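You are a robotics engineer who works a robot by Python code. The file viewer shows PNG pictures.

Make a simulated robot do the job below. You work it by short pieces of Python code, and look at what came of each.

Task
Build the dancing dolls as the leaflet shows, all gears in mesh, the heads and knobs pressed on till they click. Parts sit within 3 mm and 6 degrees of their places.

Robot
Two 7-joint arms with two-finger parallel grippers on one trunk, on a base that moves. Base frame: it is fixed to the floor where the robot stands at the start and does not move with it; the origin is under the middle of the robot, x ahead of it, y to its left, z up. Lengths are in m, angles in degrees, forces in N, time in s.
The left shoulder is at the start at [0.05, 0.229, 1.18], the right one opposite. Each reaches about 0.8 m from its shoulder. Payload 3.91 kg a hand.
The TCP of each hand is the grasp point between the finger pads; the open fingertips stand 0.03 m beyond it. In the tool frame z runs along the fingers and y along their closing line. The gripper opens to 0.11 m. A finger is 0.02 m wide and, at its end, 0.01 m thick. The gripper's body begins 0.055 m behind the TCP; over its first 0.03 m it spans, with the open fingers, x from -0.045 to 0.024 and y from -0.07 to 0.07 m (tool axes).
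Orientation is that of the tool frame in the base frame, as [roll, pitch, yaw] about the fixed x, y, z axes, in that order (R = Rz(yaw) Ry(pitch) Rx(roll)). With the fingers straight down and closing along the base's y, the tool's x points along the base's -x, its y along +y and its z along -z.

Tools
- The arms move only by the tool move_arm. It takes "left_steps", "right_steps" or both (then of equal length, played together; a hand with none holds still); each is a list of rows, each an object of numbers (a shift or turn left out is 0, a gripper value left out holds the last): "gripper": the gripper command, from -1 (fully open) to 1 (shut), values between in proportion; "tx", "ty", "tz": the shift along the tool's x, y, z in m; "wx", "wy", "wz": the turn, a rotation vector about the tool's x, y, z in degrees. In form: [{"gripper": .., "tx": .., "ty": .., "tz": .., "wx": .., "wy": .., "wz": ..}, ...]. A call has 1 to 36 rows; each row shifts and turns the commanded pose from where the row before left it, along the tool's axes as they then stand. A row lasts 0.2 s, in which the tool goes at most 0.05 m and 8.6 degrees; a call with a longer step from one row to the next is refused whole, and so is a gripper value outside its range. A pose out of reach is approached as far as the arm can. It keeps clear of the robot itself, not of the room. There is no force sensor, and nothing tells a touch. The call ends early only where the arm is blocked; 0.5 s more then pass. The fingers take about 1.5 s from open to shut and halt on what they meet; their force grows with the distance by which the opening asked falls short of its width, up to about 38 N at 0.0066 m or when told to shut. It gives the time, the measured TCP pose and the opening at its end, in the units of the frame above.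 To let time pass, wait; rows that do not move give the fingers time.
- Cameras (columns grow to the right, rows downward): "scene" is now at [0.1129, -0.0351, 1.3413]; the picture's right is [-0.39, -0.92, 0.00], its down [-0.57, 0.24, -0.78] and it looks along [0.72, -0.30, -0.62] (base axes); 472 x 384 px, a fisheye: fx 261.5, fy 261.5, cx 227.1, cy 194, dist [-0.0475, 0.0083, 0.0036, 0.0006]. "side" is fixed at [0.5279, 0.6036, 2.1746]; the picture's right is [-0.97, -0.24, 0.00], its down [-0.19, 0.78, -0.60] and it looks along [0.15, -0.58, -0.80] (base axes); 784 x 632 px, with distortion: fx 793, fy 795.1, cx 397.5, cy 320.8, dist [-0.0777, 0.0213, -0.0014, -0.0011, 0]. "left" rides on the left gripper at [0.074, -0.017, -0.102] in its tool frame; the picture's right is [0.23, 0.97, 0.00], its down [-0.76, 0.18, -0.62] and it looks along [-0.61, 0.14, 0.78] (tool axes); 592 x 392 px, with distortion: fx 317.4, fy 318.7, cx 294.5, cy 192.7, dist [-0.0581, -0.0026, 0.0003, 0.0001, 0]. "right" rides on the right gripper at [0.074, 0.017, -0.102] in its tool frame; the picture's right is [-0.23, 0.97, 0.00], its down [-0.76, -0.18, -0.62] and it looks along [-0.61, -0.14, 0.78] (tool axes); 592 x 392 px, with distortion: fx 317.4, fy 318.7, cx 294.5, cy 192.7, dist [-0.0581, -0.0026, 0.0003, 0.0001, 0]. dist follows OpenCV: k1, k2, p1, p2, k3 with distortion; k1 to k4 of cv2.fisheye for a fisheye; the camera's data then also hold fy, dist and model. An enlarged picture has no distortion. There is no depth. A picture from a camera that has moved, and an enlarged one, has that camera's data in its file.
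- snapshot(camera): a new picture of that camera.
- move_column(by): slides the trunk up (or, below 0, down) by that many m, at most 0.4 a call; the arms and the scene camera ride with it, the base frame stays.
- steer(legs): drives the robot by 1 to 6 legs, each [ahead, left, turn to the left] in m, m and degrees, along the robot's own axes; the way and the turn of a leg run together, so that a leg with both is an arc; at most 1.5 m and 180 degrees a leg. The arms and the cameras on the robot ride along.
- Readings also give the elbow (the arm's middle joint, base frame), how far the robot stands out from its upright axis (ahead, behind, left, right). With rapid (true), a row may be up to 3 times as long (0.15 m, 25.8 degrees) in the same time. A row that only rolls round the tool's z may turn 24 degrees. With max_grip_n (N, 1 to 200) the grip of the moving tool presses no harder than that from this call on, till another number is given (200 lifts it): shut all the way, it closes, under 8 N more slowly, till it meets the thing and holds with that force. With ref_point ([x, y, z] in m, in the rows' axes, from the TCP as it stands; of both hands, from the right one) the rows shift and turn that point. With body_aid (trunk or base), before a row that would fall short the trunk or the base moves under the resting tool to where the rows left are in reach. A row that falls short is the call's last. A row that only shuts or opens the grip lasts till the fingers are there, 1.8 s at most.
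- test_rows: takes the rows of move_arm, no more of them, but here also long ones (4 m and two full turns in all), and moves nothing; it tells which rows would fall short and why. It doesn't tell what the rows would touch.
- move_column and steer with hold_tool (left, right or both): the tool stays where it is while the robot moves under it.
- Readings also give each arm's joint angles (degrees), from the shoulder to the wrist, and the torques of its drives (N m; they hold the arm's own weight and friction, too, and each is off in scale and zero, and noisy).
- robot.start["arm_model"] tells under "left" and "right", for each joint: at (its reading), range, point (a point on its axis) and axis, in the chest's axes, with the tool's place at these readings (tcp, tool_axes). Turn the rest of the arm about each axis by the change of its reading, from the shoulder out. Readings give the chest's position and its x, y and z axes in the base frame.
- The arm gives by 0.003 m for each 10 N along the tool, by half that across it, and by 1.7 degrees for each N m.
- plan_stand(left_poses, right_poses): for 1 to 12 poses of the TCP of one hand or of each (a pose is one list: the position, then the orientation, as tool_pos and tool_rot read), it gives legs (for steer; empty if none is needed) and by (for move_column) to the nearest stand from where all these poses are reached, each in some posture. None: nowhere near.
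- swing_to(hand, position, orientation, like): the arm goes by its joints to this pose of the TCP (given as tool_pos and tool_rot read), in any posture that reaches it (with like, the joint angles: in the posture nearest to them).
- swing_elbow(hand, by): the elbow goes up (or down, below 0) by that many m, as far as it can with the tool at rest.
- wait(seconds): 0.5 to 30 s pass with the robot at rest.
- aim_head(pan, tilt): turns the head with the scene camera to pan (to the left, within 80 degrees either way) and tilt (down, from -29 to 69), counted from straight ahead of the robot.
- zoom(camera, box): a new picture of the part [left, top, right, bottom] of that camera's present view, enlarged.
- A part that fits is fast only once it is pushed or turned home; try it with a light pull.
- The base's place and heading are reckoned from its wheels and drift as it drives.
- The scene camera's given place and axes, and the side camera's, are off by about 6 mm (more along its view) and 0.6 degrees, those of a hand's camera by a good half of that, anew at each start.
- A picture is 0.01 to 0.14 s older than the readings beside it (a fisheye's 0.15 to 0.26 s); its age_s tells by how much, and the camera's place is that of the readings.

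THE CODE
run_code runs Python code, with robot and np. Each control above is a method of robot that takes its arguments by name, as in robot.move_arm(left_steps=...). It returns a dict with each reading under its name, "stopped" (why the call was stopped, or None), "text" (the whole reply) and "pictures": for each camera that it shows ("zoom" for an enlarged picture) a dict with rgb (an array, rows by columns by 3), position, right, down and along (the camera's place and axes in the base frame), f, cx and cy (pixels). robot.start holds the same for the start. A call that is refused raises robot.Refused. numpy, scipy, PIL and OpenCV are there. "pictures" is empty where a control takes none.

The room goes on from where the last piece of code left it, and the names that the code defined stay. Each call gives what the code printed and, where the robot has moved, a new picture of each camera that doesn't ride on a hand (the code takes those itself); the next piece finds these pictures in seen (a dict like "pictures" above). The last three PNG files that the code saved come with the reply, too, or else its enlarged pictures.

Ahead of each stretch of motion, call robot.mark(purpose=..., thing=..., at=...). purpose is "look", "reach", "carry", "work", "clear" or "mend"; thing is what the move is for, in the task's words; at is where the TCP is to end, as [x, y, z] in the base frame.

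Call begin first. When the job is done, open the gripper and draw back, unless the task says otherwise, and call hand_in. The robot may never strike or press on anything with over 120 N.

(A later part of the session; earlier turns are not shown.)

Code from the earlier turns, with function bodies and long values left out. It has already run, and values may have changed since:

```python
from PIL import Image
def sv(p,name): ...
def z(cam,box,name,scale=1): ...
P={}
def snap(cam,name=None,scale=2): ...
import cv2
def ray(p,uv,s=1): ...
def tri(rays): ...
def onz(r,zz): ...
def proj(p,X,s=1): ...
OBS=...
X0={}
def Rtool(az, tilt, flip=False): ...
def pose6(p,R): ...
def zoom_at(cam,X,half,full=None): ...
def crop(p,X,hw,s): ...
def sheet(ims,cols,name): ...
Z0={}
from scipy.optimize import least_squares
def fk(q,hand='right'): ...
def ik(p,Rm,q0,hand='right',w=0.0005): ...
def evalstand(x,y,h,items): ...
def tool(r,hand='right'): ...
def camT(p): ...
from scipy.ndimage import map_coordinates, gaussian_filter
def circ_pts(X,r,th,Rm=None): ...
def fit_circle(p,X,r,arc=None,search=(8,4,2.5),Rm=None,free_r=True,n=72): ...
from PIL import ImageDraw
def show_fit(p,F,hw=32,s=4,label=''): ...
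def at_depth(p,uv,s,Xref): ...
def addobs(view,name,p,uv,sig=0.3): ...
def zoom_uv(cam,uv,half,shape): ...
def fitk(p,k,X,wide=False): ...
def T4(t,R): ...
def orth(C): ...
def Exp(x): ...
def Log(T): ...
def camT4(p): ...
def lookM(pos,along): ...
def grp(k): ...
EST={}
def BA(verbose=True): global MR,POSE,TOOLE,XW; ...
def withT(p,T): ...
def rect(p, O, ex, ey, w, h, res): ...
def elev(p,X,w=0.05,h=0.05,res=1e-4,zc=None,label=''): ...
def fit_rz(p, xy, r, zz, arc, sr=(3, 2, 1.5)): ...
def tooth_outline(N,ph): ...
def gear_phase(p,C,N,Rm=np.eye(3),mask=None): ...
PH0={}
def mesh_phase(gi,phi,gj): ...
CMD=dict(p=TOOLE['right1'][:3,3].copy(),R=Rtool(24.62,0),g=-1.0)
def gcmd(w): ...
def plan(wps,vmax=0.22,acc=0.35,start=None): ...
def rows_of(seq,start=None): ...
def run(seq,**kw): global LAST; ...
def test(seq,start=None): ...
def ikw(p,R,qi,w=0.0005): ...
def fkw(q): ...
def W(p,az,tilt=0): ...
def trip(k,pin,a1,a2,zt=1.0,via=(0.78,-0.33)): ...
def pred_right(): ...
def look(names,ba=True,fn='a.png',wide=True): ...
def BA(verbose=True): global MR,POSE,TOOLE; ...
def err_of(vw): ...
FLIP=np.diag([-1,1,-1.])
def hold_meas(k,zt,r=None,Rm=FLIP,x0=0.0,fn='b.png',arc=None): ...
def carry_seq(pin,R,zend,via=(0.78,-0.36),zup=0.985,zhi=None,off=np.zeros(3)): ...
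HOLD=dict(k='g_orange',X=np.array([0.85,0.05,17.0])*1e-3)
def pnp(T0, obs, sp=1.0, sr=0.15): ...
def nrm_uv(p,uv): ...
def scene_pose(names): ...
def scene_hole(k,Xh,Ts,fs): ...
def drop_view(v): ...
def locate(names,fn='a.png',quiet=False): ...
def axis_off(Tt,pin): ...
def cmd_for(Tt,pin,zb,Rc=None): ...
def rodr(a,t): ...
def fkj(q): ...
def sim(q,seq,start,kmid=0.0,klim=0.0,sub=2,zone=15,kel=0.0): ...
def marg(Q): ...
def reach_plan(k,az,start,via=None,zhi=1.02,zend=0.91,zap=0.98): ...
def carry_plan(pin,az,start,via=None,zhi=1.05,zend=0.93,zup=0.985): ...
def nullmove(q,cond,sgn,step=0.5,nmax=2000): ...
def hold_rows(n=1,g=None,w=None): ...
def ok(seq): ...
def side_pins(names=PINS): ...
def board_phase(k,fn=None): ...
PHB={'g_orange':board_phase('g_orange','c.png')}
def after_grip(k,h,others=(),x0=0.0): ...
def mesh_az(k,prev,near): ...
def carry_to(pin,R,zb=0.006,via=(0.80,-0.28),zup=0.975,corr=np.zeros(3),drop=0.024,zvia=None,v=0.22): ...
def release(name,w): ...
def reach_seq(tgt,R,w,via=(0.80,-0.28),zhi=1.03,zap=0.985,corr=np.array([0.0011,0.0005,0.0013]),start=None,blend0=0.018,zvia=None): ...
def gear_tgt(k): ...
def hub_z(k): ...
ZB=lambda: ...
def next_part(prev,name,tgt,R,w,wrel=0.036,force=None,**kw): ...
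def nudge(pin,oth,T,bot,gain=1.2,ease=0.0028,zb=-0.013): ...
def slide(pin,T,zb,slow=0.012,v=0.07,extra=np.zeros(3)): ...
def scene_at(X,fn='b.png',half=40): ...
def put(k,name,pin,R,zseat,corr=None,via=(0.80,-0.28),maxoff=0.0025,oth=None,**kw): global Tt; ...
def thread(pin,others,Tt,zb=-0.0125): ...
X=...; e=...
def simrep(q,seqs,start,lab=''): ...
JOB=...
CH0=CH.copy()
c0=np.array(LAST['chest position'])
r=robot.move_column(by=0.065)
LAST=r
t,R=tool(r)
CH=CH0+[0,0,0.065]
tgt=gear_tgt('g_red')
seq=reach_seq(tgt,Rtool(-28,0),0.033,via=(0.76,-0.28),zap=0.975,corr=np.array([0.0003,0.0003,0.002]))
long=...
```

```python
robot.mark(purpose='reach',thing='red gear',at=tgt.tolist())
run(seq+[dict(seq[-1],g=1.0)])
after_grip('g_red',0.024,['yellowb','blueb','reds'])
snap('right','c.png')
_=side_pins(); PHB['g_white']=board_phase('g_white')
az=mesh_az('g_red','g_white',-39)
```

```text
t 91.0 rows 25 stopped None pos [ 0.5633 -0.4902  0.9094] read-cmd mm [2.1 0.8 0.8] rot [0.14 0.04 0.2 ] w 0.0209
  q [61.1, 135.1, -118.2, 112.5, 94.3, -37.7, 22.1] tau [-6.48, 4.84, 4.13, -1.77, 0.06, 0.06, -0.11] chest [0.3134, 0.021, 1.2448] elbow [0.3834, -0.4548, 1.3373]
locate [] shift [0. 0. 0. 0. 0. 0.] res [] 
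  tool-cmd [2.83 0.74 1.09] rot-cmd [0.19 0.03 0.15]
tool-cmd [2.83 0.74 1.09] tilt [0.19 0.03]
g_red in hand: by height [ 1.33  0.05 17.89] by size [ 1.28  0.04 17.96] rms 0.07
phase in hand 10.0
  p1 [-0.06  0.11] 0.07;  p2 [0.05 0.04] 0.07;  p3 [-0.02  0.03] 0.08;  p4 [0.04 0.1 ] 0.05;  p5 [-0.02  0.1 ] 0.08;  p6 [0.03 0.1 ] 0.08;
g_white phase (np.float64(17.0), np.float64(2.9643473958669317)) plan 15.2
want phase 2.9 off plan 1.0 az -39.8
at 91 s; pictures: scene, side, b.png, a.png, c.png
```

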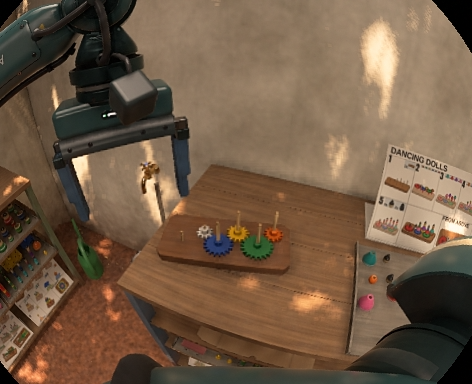

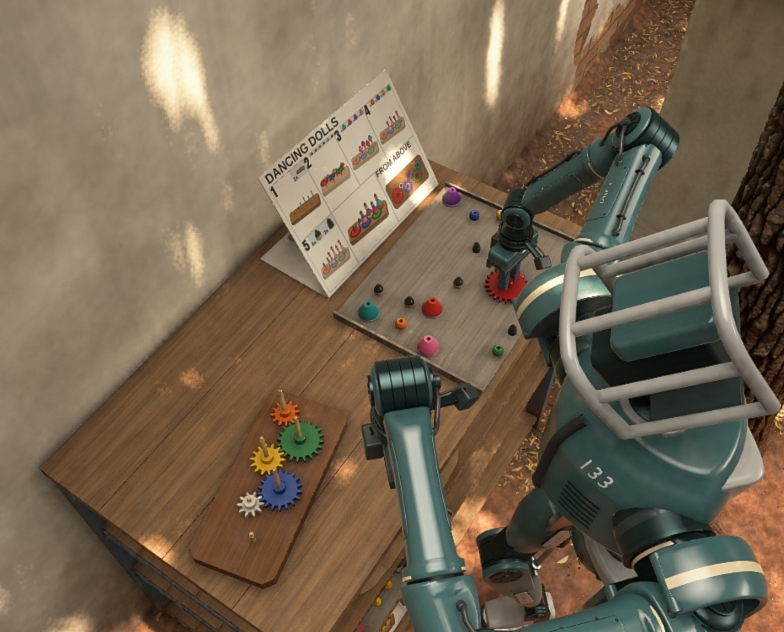

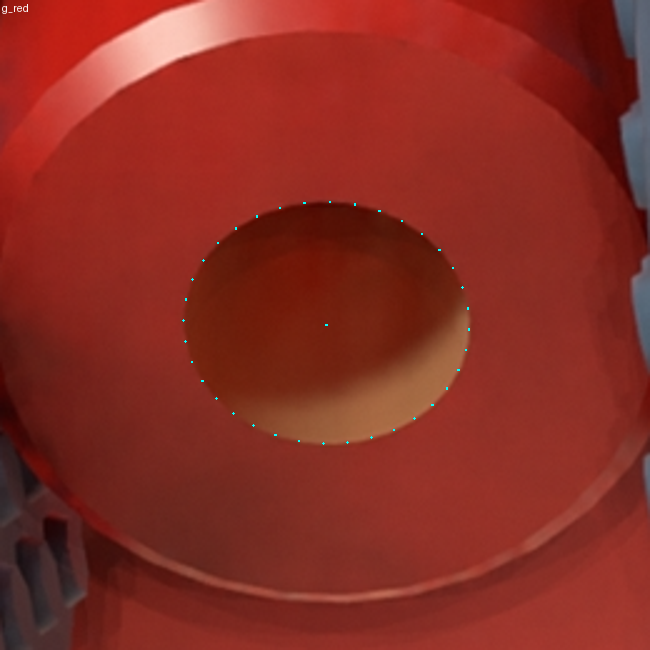

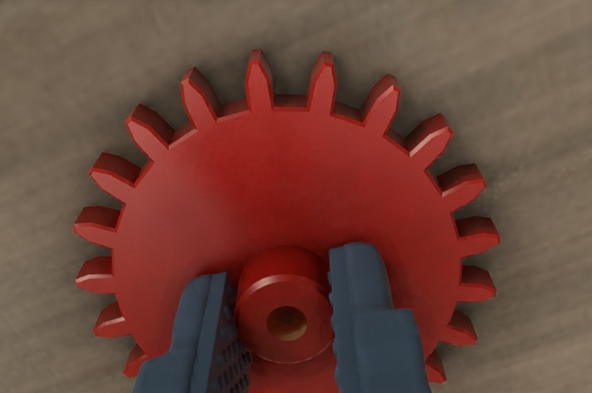

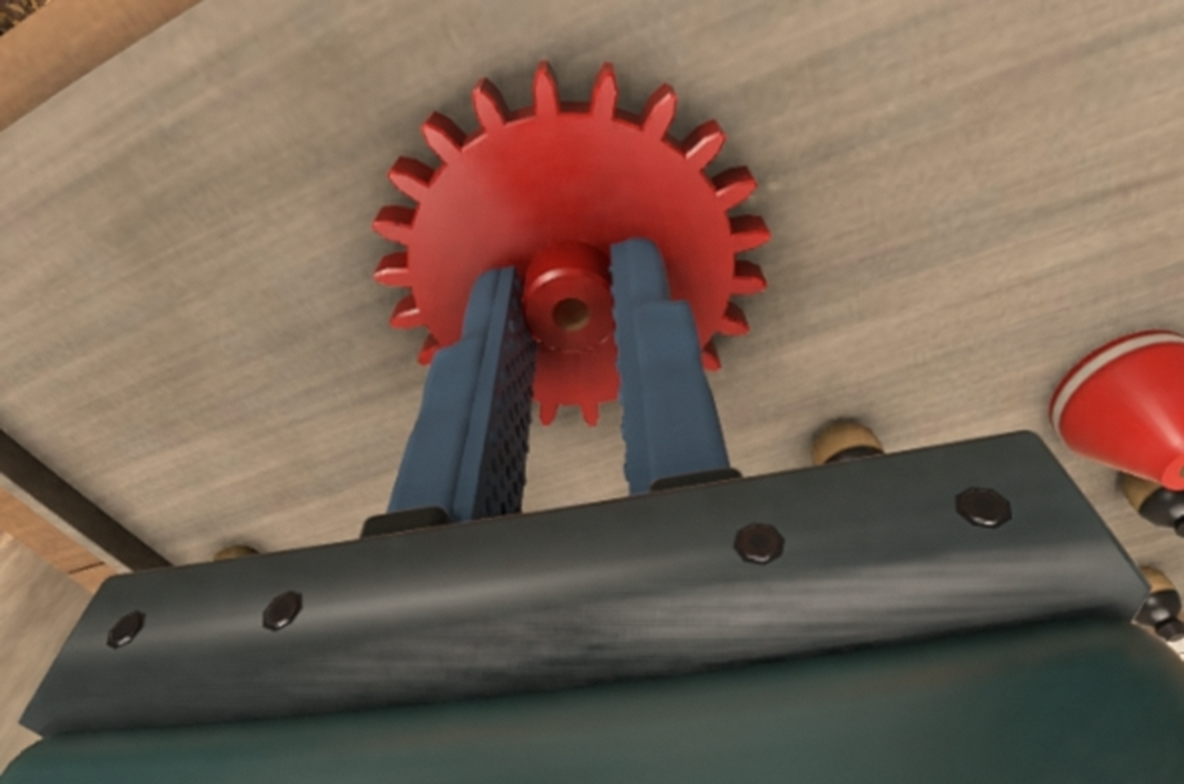

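```python
seq=carry_to('p1',Rtool(az,0),corr=np.array([0.002,-0.0002,0.0012]),via=(0.76,-0.27),drop=0.024+0.046,zup=0.968); seq+=[seq[-1]]; assert ok(seq)
robot.mark(purpose='carry',thing='red gear',at=[*map(float,XW['p1'][:2]),0.93])
run(seq); snap('right','c.png')
Tt=pred_right()[1]; _=axis_off(Tt,'p1')
POSE['scene1']=T4(np.array([0,0,0.065]),np.eye(3))@POSE['scene1']; _=scene_at(XW['p1']+[0,-0.02,0.0])
p=z('side',[195,470,315,570],'a.png',1.3)
```

```text
t 97.3 rows 31 stopped None pos [0.888  0.1727 0.9684] read-cmd mm [ 0.7 -1.   1. ] rot [-0.01  0.14  0.11] w 0.0
  q [71.2, 12.6, -69.4, 55.8, 66.0, -92.5, 103.6] tau [16.86, -0.72, 5.26, 2.1, -0.01, 0.14, -0.05] chest [0.3145, 0.0222, 1.2446] elbow [0.7422, -0.088, 1.154]
  top - pin [-1.08 -0.17 30.44] bottom - pin [-1.16 -0.22  6.44]
6.20 times; it has an f, cx and cy of its own
at 97 s; pictures: scene, side, c.png, b.png, a.png
```

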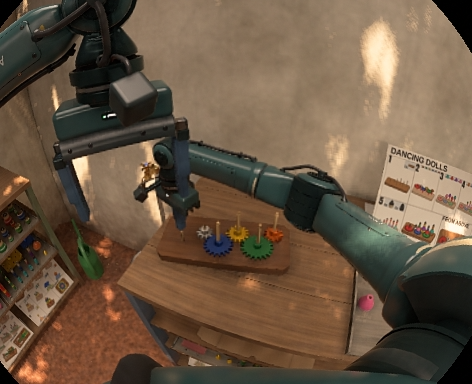

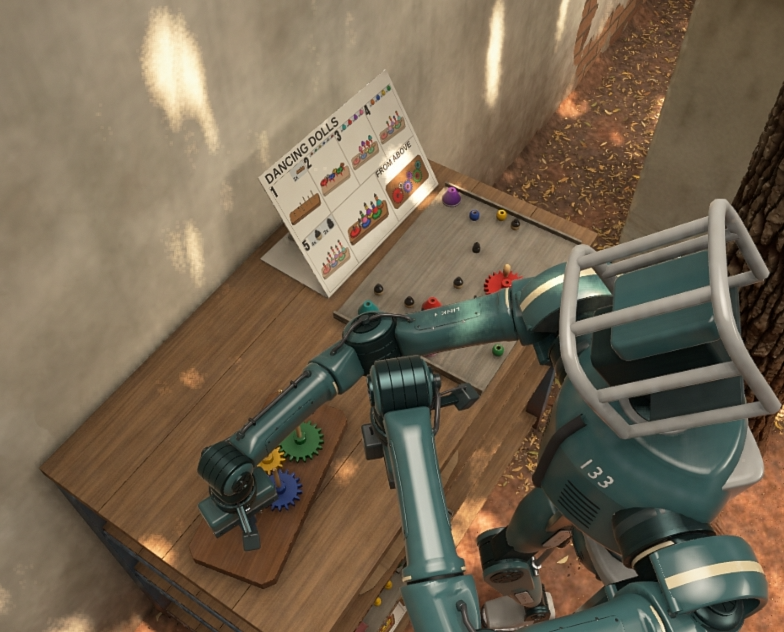

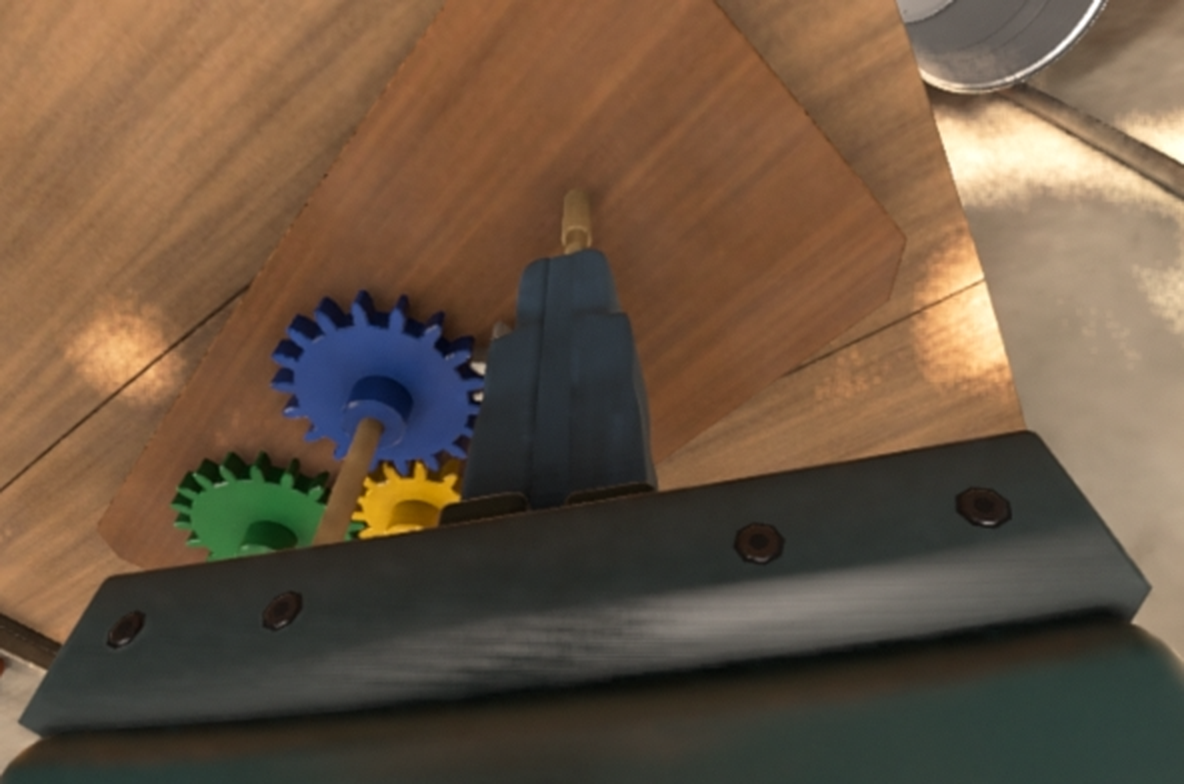

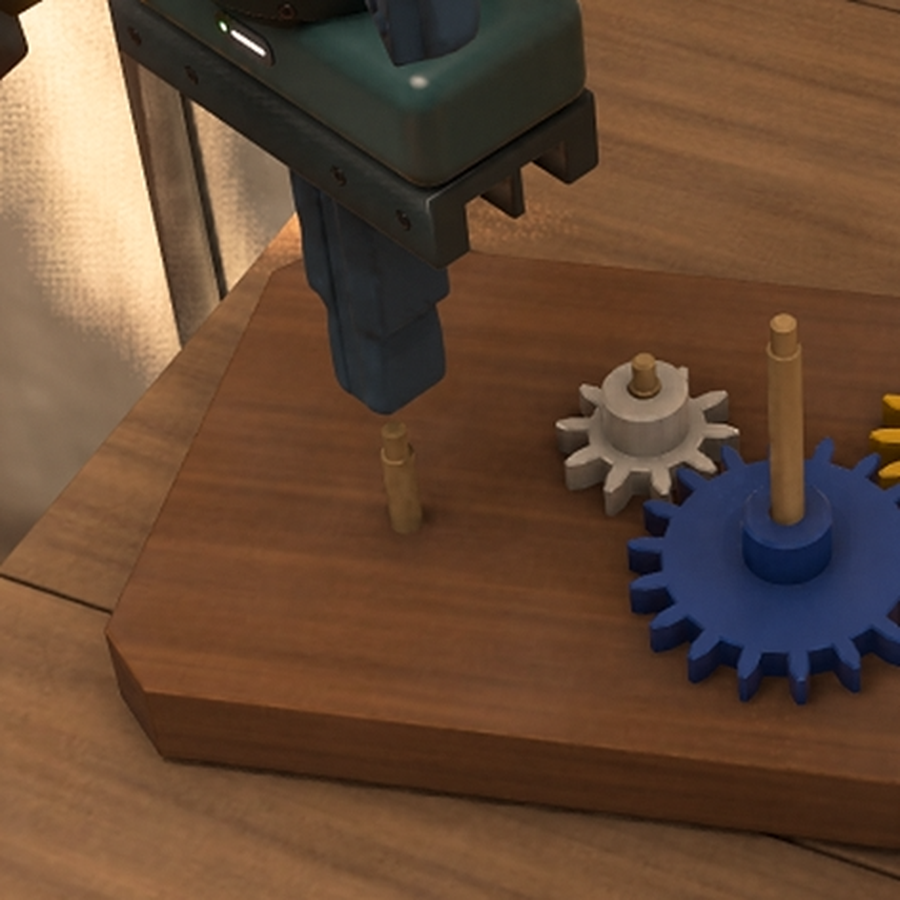

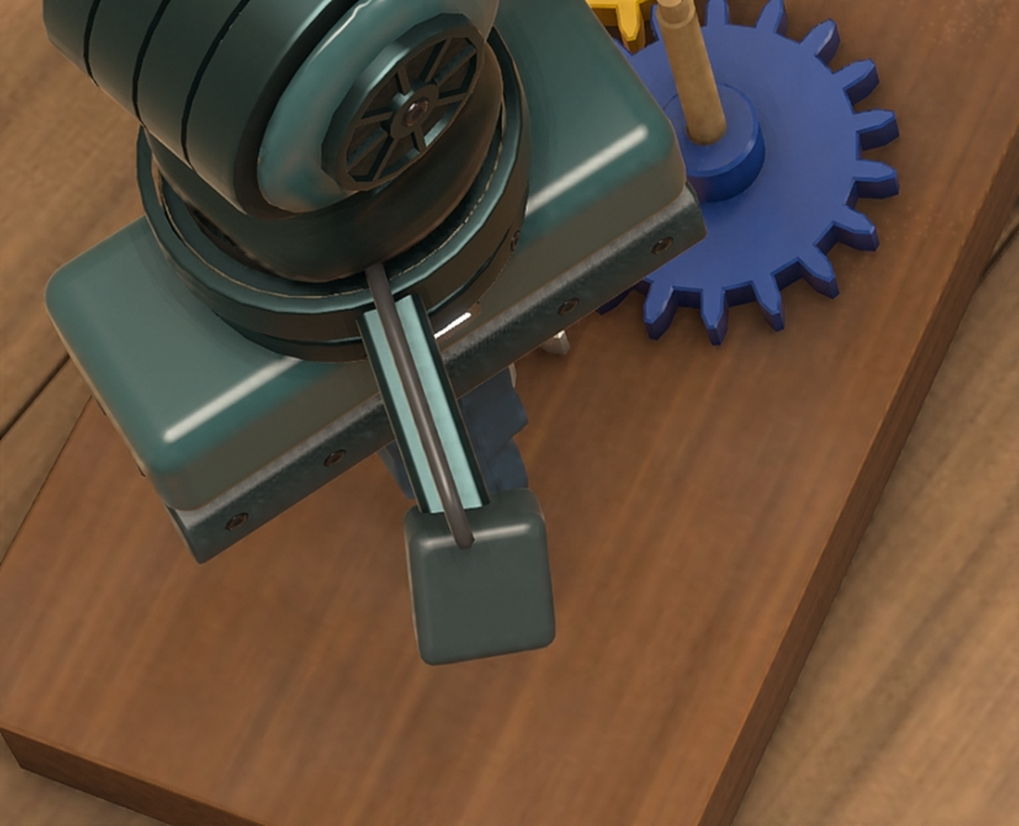

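```python
p=z('side',[455,240,560,325],'a.png',1.4); P['mis']=p
p2=z('side',[330,170,590,400],'b.png',1.5)
q_=withT(p,POSE['side0']); print(proj(q_,XW['g_red'],1.4))
```

```text
7.42 times; it has an f, cx and cy of its own
2.75 times; it has an f, cx and cy of its own
[[554.3909 418.2381]]
at 97 s; pictures: a.png, b.png
```

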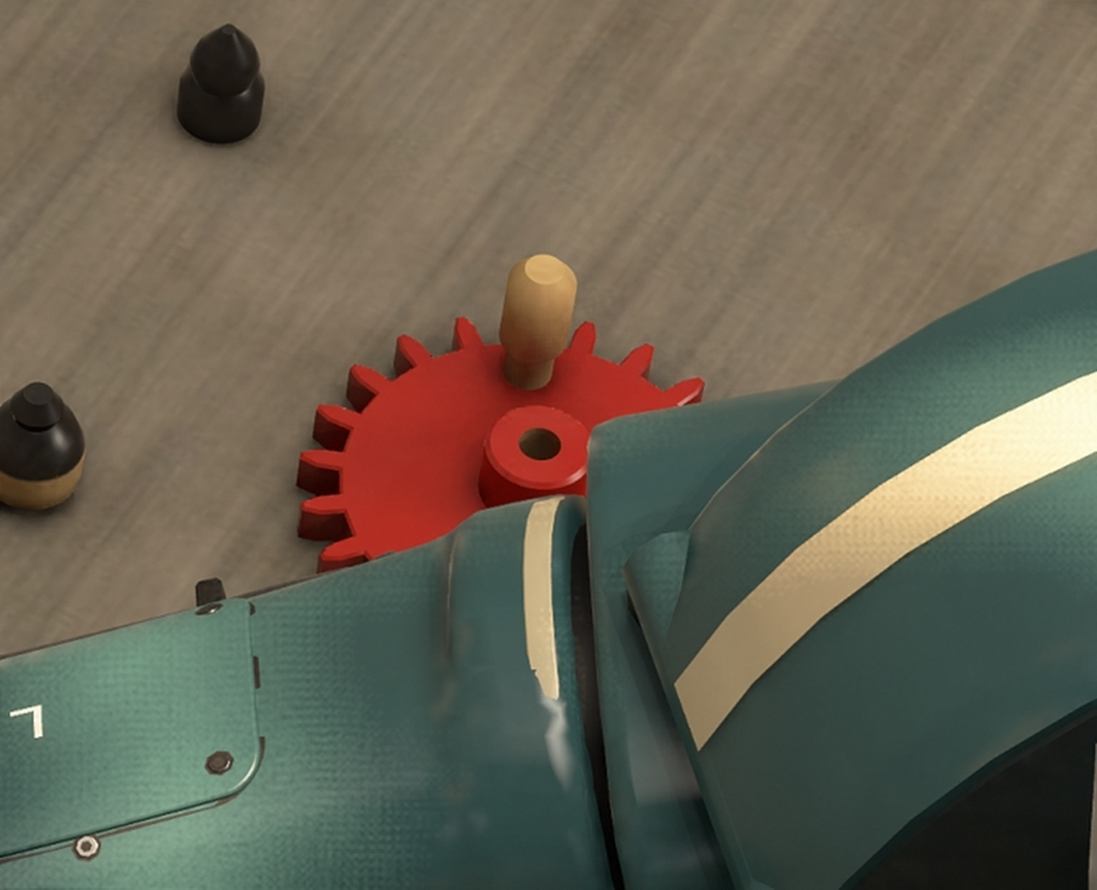

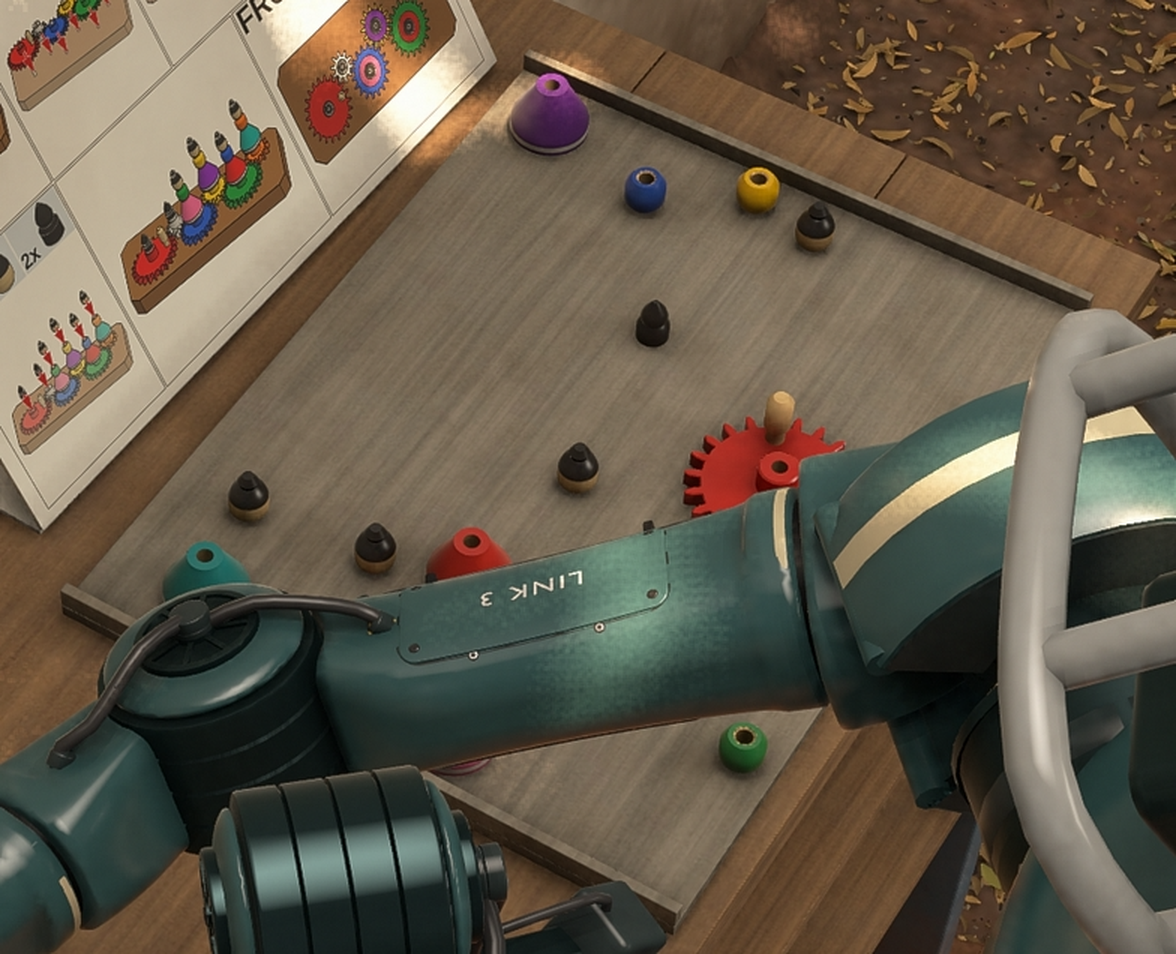

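```python
X=onz(ray(q_,(540,442),1.4),XW['g_red'][2]); F=fitk(q_,'g_red',X); Xn=onz(ray(q_,F['uv']),XW['g_red'][2]); print(Xn,(Xn-XW['g_red'])*1e3,F['r'],F['rms'])
Hn=onz(ray(q_,(542,268),1.4),0.910); d=Hn-Xn; haz=np.degrees(np.arctan2(d[1],d[0])); print('handle',np.hypot(*d[:2]),haz, gear_phase(q_,Xn-[0,0,0.014],22))
XW['g_red']=Xn
a1=haz+57; tgt=XW['g_red']+[0,0,-0.014+0.0018+0.03]
st=dict(CMD)
e=tgt-np.array([0.0018,0.0006,0.001])
seq=plan([dict(p=[*st['p'][:2],1.03],blend=0.018,v=0.15,w=0.02),dict(p=[0.76,-0.28,1.03],blend=0.12,w=0.033),dict(p=[*e[:2],0.975],R=Rtool(a1,0),blend=0.04),dict(p=e+[0,0,0.02],v=0.12),dict(p=e,v=0.06)])
assert ok(seq)
robot.mark(purpose='mend',thing='red gear',at=tgt.tolist())
run(seq+[dict(seq[-1],g=1.0)],max_grip_n=200)
after_grip('g_red',0.024); snap('right','c.png')
```

```text
[ 0.5633 -0.4833  0.8918] [1.8103 7.3834 0.    ] 0.004226208099955677 0.036137577801906864
handle 0.031086043945215053 -78.043702576553 (np.float64(3.0), np.float64(1.6809908090792594))
t 103.3 rows 27 stopped None pos [ 0.5638 -0.4864  0.9088] read-cmd mm [ 2.3 -2.5  0.2] rot [-0.13 -0.06 -0.06] w 0.0208
  q [60.2, 134.6, -118.4, 113.3, 93.1, -36.5, 17.2] tau [-5.73, 5.6, 3.7, -1.37, 0.04, 0.07, -0.06] chest [0.3145, 0.0222, 1.2446] elbow [0.384, -0.4545, 1.3368]
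tool-cmd [ 2.36 -2.51  0.24] tilt [-0.05 -0.07]
g_red in hand: by height [ 0.43  0.   17.04] by size [ 0.41 -0.   17.07] rms 0.05
phase in hand 9.5
at 103 s; pictures: scene, side, b.png, a.png, c.png
```

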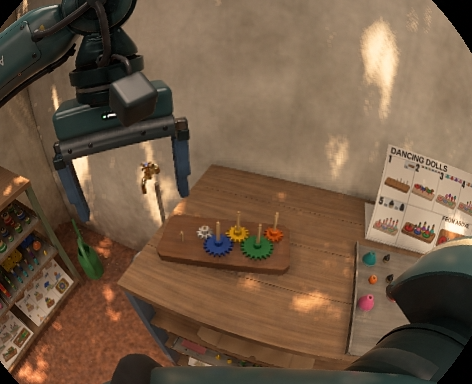

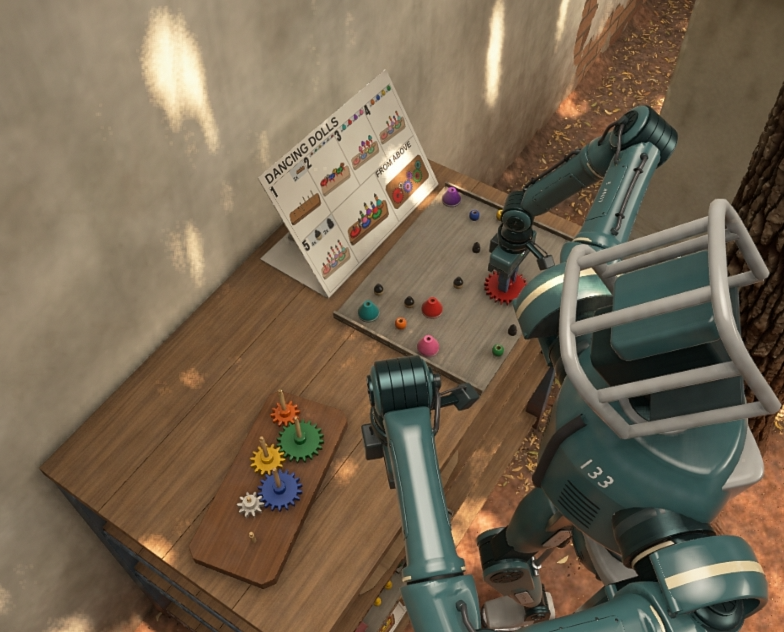

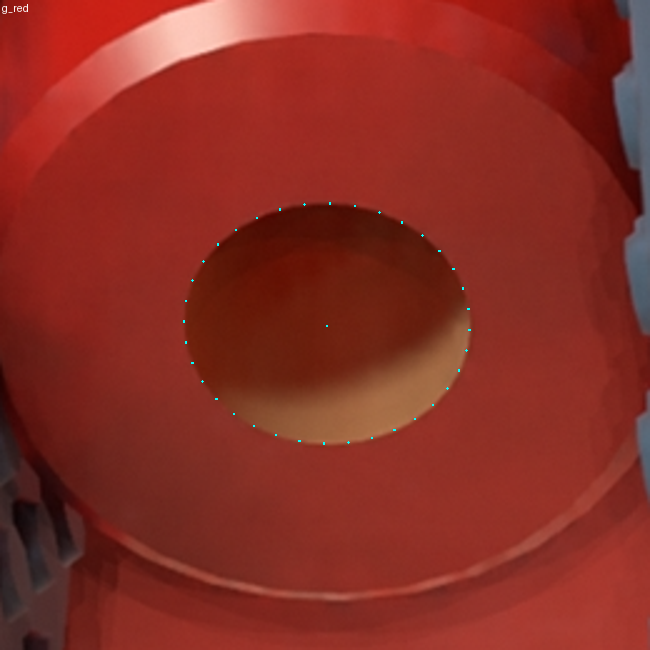

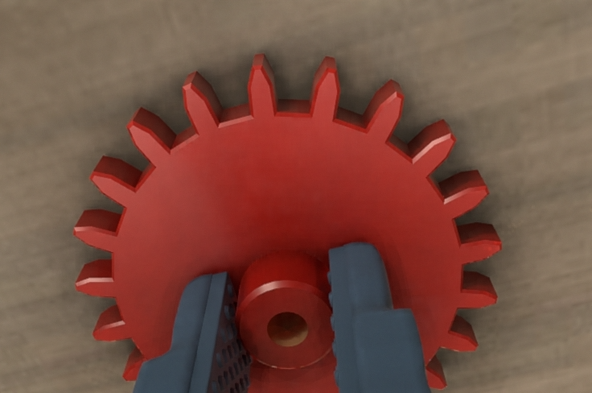

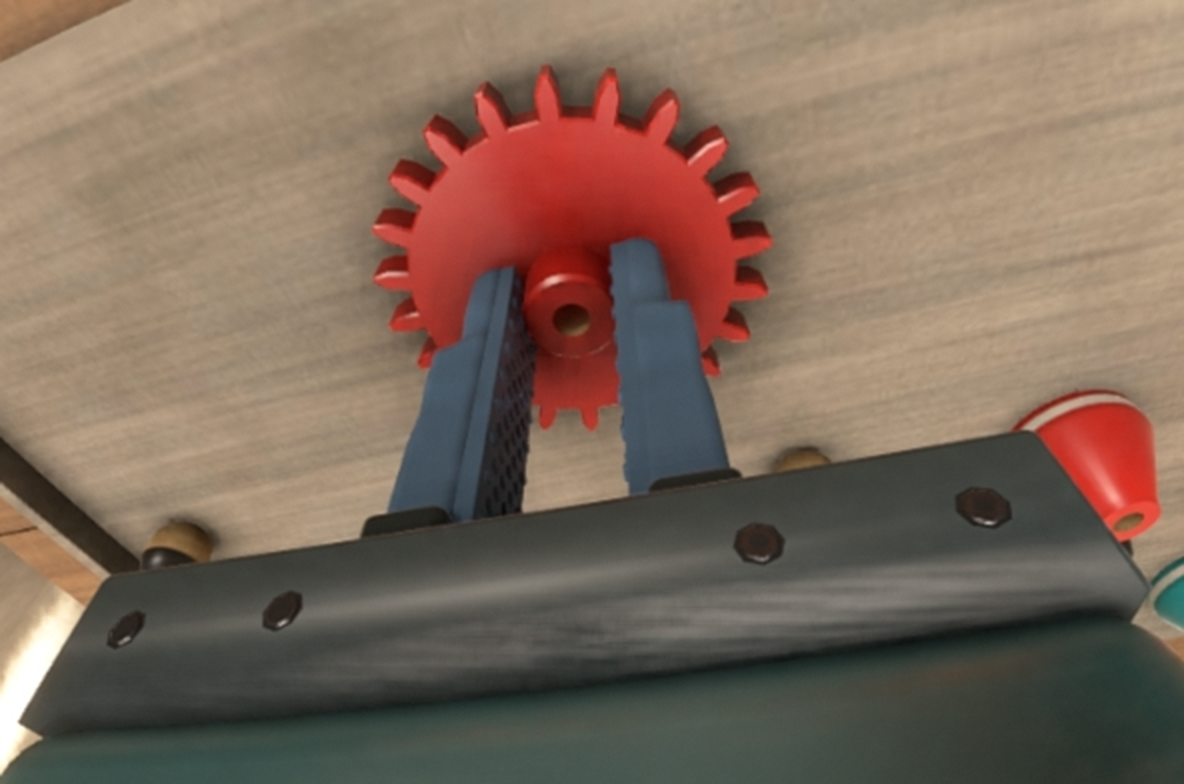

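```python
robot.mark(purpose='carry',thing='red gear',at=[*map(float,XW['p1'][:2]),0.93])
seq=plan([dict(p=CMD['p']+[0,0,0.045],v=0.07)],acc=0.2); assert ok(seq); run(seq)
snap('right','c.png')
if LAST['right_gripper_width']>0.015: _=hold_meas('g_red',HOLD['X'][2])
```

```text
t 105.0 rows 6 stopped None pos [ 0.5645 -0.4829  0.9542] read-cmd mm [3.  1.  0.6] rot [-0.13 -0.06 -0.06] w 0.0207
  q [56.7, 140.9, -110.3, 117.6, 97.9, -42.0, 14.0] tau [-6.62, 5.33, 4.16, -1.61, -0.03, 0.14, -0.07] chest [0.3146, 0.0221, 1.2446] elbow [0.3666, -0.4356, 1.3645]
g_red in hand: by height [ 0.41 -0.   17.05] by size [ 0.37 -0.01 17.12] rms 0.07
at 105 s; pictures: scene, side, c.png, b.png
```

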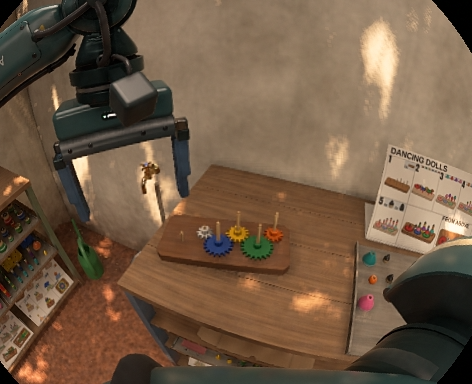

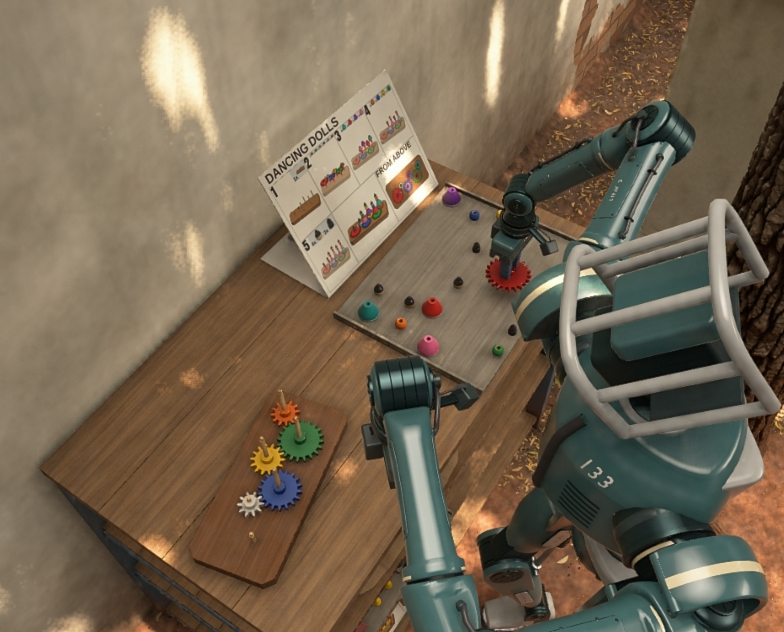

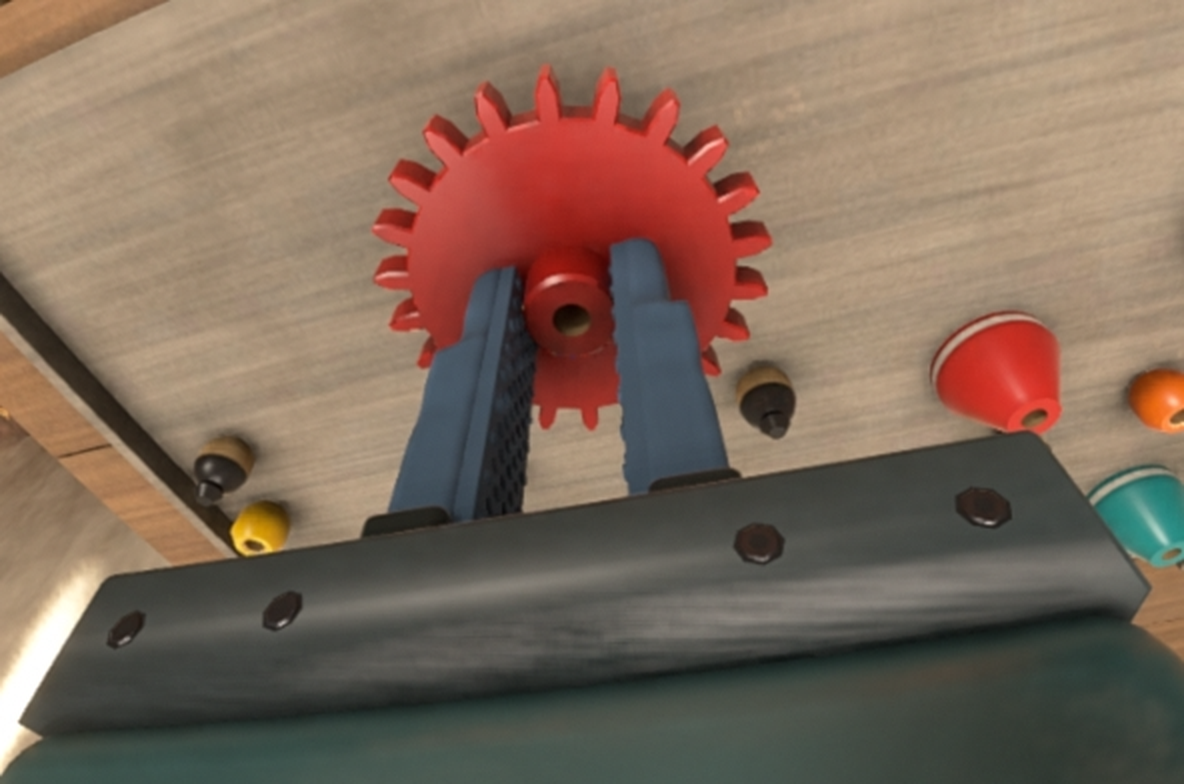

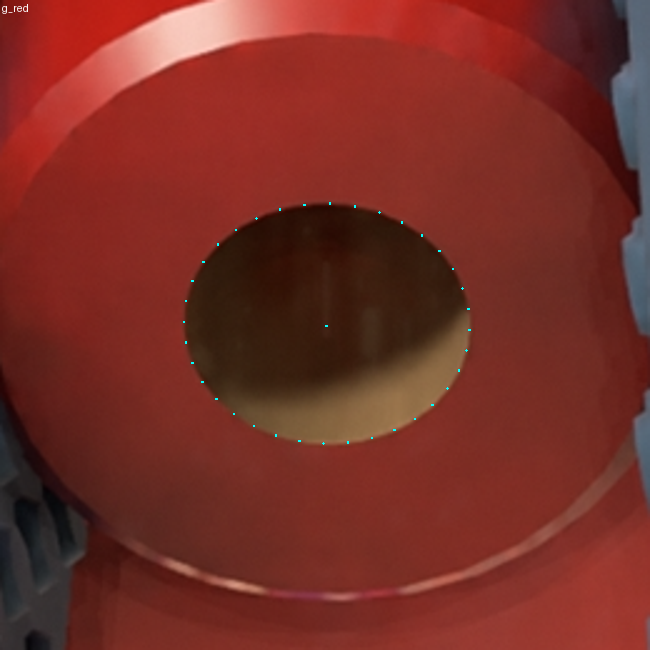

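```python
p=withT(robot.zoom(camera='right',box=[215,20,365,120])['pictures']['zoom'],MR)
C=HOLD['X']+[0,0,0.014]; ph=np.radians(HOLD['ph']+360/22*10); er=FLIP@np.array([np.cos(ph),np.sin(ph),0]); et=FLIP@np.array([-np.sin(ph),np.cos(ph),0])
im=Image.fromarray(rect(p,C+er*0.043,et,er,0.02,0.016,2e-5)); dr=ImageDraw.Draw(im)
for a in range(-10,11): dr.line([500+a*50,0,500+a*50,12],fill=(255,255,255))
for a in range(-8,9): dr.line([0,400-a*50,12,400-a*50],fill=(255,255,255)); dr.text((14,395-a*50),str(43+a),fill=(255,255,255))
im.save('a.png')
```

```text
at 105 s; pictures: a.png
```

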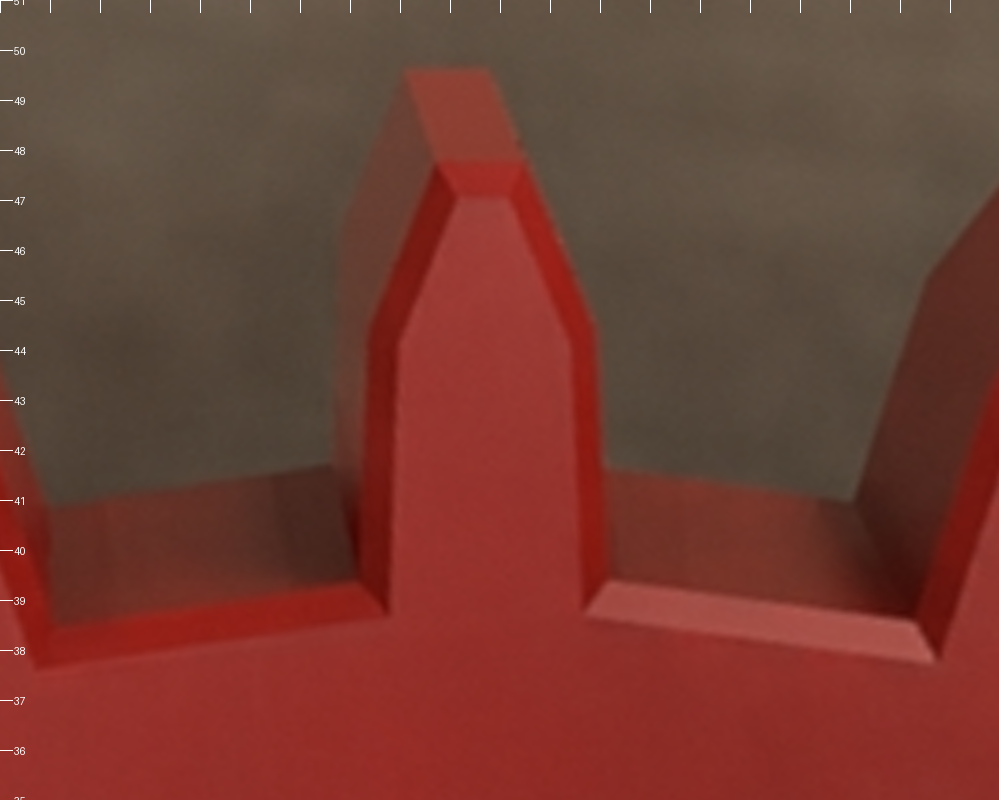

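```python
def gear_polys(N,ph):
    rp=0.002*N; o=[]
    for i in range(N):
        a=np.radians(ph+360*i/N); er=np.array([np.cos(a),np.sin(a),0]); et=np.array([-np.sin(a),np.cos(a),0])
        for rr,h in ((-0.0048,-0.0025),(0.0002,-0.00228),(0.0036,-0.0009),(0.0036,0.0009),(0.0002,0.00228),(-0.0048,0.0025)): o.append(er*(rp+rr)+et*h)
    o=np.array(o); lo=o+[0,0,-0.0235]; hi=o+[0,0,-0.0146]
    return [lo,hi]+[np.array([lo[i-1],lo[i],hi[i],hi[i-1]]) for i in range(len(o))]
def lathe_polys(prof,n=64):
    th=np.linspace(0,2*np.pi,n,endpoint=False); rings=[circ_pts(np.array([0,0,zz]),r_,th) for r_,zz in prof]
    return [('hull',np.vstack([a,b])) for a,b in zip(rings[:-1],rings[1:])]
def sil_fit(p,X,polys,Rm=np.eye(3),search=(5,3,2),keep=None,ss=4):
    img=gaussian_filter(p['rgb'].astype(float),(0.7,0.7,0)); H,Wd=img.shape[:2]; X=np.array(X,float); c,Cm=camT(p)
    for sr in search:
        m=np.zeros((H*ss,Wd*ss),np.uint8)
        for po in polys:
            hull=isinstance(po,tuple); uv=proj(p,(po[1] if hull else po)@Rm.T+X,ss); uv=np.round(uv*16).astype(np.int32)
            if hull: uv=cv2.convexHull(uv)[:,0]
            cv2.fillPoly(m,[uv],255,shift=4)
        cs=max(cv2.findContours(m,cv2.RETR_EXTERNAL,cv2.CHAIN_APPROX_NONE)[0],key=len)[:,0].astype(float)
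        tg=np.roll(cs,-6,0)-np.roll(cs,6,0); L=np.linalg.norm(tg,axis=1); nr=np.stack([-tg[:,1],tg[:,0]],1)/np.maximum(L,1e-6)[:,None]
        uv=(cs+0.5)/ss-0.5; sel=(L>10.5)&(uv[:,0]>8)&(uv[:,0]<Wd-9)&(uv[:,1]>8)&(uv[:,1]<H-9)&(np.arange(len(cs))%max(4,len(cs)//500)==0); uv=uv[sel];nr=nr[sel]
        ts=np.arange(-sr-0.25,sr+0.26,0.25); pts=uv[:,None]+ts[None,:,None]*nr[:,None]
        prof=np.stack([map_coordinates(img[...,k],[pts[...,1],pts[...,0]],order=1,mode='nearest') for k in range(3)],-1)
        g=np.linalg.norm(prof[:,2:]-prof[:,:-2],axis=-1); i=np.clip(g.argmax(1),1,g.shape[1]-2); j=np.arange(len(uv))
        a,b,cc=g[j,i-1],g[j,i],g[j,i+1]; d=ts[1:-1][i]+np.clip(0.5*(a-cc)/np.minimum(a-2*b+cc,-1e-6),-1,1)*0.25
        w=(b>1.5)*1.0
        if keep is not None:
            pin_=uv-nr*(sr+0.5); ins=np.stack([map_coordinates(img[...,k],[pin_[:,1],pin_[:,0]],order=1) for k in range(3)],-1)
            pout=uv+nr*(sr+0.5); outs=np.stack([map_coordinates(img[...,k],[pout[:,1],pout[:,0]],order=1) for k in range(3)],-1); w=w*keep(ins,outs,uv)
        u0=proj(p,X)[0]; rad=((uv-u0)*nr).sum(1)
        s=least_squares(lambda x:np.r_[(nr@x[:2]+x[2]-d)*w,x[2]*0.5],np.zeros(3),loss='cauchy',f_scale=0.4)
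        o,dd=ray(p,u0+s.x[:2]); X=o+dd*np.linalg.norm(X-o)
    res=np.abs(s.fun[:-1])[w>0]
    return dict(X=X,uv=proj(p,X)[0],grow=s.x[2],rms=float(np.median(res)),n=int((res<0.6).sum()),curve=(uv+s.x[:2])[w>0])
redkeep=lambda a,b,uv:(a[:,0]>2.0*a[:,1])&(b[:,0]<2.0*b[:,1])&(b[:,0]>b[:,2])
ims=[]; Xo=np.r_[EST['xy_g_red'],EST['z_gear']]*1e-3
for cam in ('side','scene'):
    p=withT(Z0[cam,'g_red'],POSE[cam+'0']); F=sil_fit(p,Xo,gear_polys(22,PH0['g_red']),keep=redkeep); print(cam,(F['X']-Xo)*1e3,F['grow'],F['rms'],F['n']); ims.append(show_fit(p,F,190,1.7))
sheet(ims,2,'a.png')
```

```text
side [-0.0065 -0.0138  0.0116] -0.5541844984698006 0.3375599142634453 292
scene [ 0.0326 -0.0092  0.0415] -0.2058464492328559 0.3646820789419981 397
at 105 s; pictures: a.png
```

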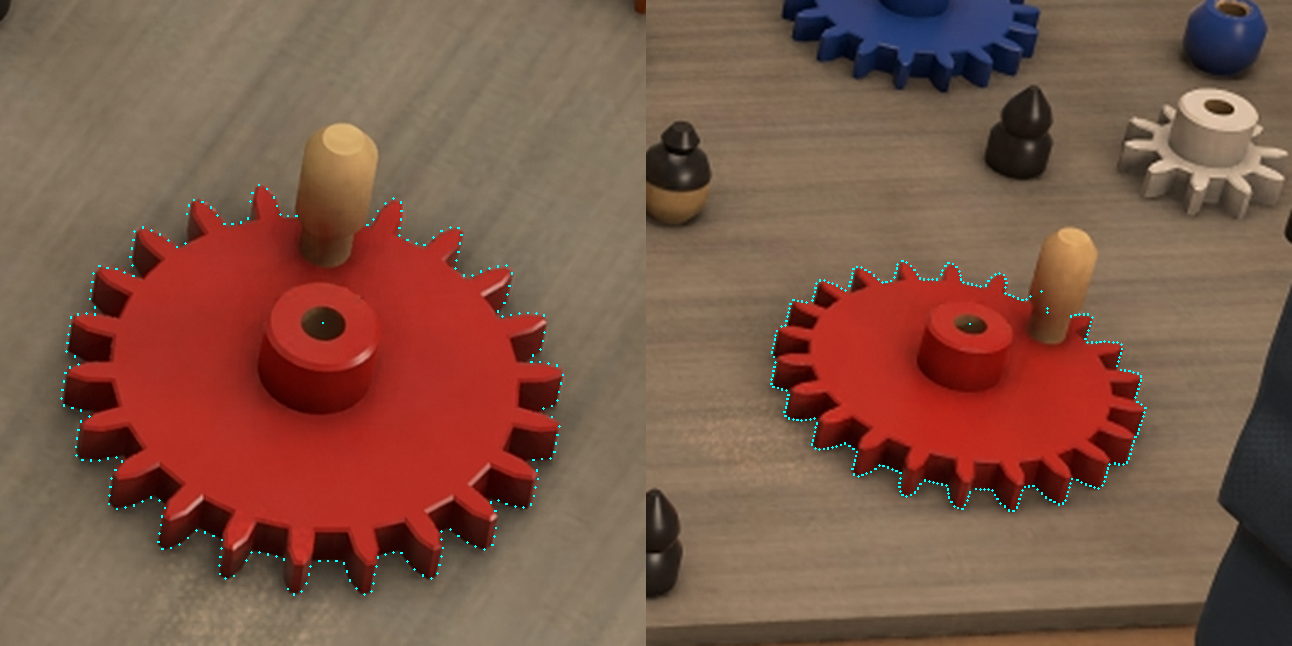

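```python
az=mesh_az('g_red','g_white',-39); R=Rtool(az,0)
e=XW['p1']+[0,0,0.006]-R.apply(HOLD['X']+HOLD['ax']*HOLD['h'])-np.array([0.001,-0.0004,0.0012]); hi=e+[0,0,0.08]
seq=plan([dict(p=[0.62,-0.425,1.0],blend=0.06),dict(p=[0.76,-0.25,hi[2]],blend=0.12),dict(p=hi,R=R,blend=0.02),dict(p=e,v=0.05)],acc=0.3); seq+=[seq[-1]]*2; assert ok(seq)
run(seq); snap('right','c.png'); _=hold_meas('g_red',HOLD['X'][2])
def red_loc():
    Tt=pred_right()[1]; Xg=(Tt@np.r_[HOLD['X'],1])[:3]; ph=HOLD['ph']+np.degrees(np.arctan2(-Tt[1,0],-Tt[0,0])); polys=gear_polys(22,ph)
    fs,Ts=scene_pose(['p3','p4','p5','p6']); POSE['scene1']=Ts; fd=snap('side')
    ps=withT(zoom_uv('scene',proj(withT(fs,Ts),Xg-[0,0,0.02])[0],32,fs['rgb'].shape),Ts); pd=withT(zoom_uv('side',proj(withT(fd,POSE['side0']),Xg-[0,0,0.02])[0],60,fd['rgb'].shape),POSE['side0'])
    keep=lambda a,b,uv:(a[:,0]>2.6*a[:,1])&(b[:,0]<2.3*b[:,1])&(b[:,0]>1.3*b[:,2])
    Fs=sil_fit(ps,Xg,polys,keep=keep); Fd=sil_fit(pd,Xg,polys,keep=keep,search=(7,4,2.5))
    X,er=tri([ray(ps,Fs['uv']),ray(pd,Fd['uv'])]); print('scene',Fs['rms'],Fs['n'],'side',Fd['rms'],Fd['n'],'miss',np.round(np.array(er)*1e3,2),'cams - readings',np.round((X-Xg)*1e3,2))
    sheet([show_fit(ps,Fs,200,1.6),show_fit(pd,Fd,220,1.45)],2,'a.png')
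    T=Tt.copy(); T[:3,3]+=X-Xg; print('tool-cmd',np.round((T[:3,3]-CMD['p'])*1e3,2)); return T
Tt=red_loc(); _=axis_off(Tt,'p1')
```

```text
want phase 2.9 off plan 1.0 az -39.3
t 111.0 rows 30 stopped None pos [0.8884 0.1735 0.9691] read-cmd mm [ 0.7 -0.9  2.6] rot [0.06 0.08 0.01] w 0.0207
  q [72.6, 13.0, -72.5, 55.9, 68.7, -91.1, 103.8] tau [16.14, -1.39, 5.45, 1.48, -0.03, 0.16, -0.07] chest [0.3145, 0.0222, 1.2447] elbow [0.7409, -0.0909, 1.1604]
g_red in hand: by height [ 0.48 -0.   17.05] by size [ 0.26 -0.06 17.4 ] rms 0.06
scene shift [ 0.03 -0.44  0.72  0.01 -0.02  0.01] res [-0.  -0.2  0.2  0.6  0.  -0.6 -0.2  0.3]
scene 0.45305037169146717 165 side 0.6640561940548245 138 miss [0.07 0.07] cams - readings [-0.42  0.46 -0.11]
tool-cmd [ 0.76 -0.29  2.61]
  top - pin [-0.25  0.11 31.41] bottom - pin [-0.31  0.18  7.41]
at 111 s; pictures: scene, side, c.png, b.png, a.png
```

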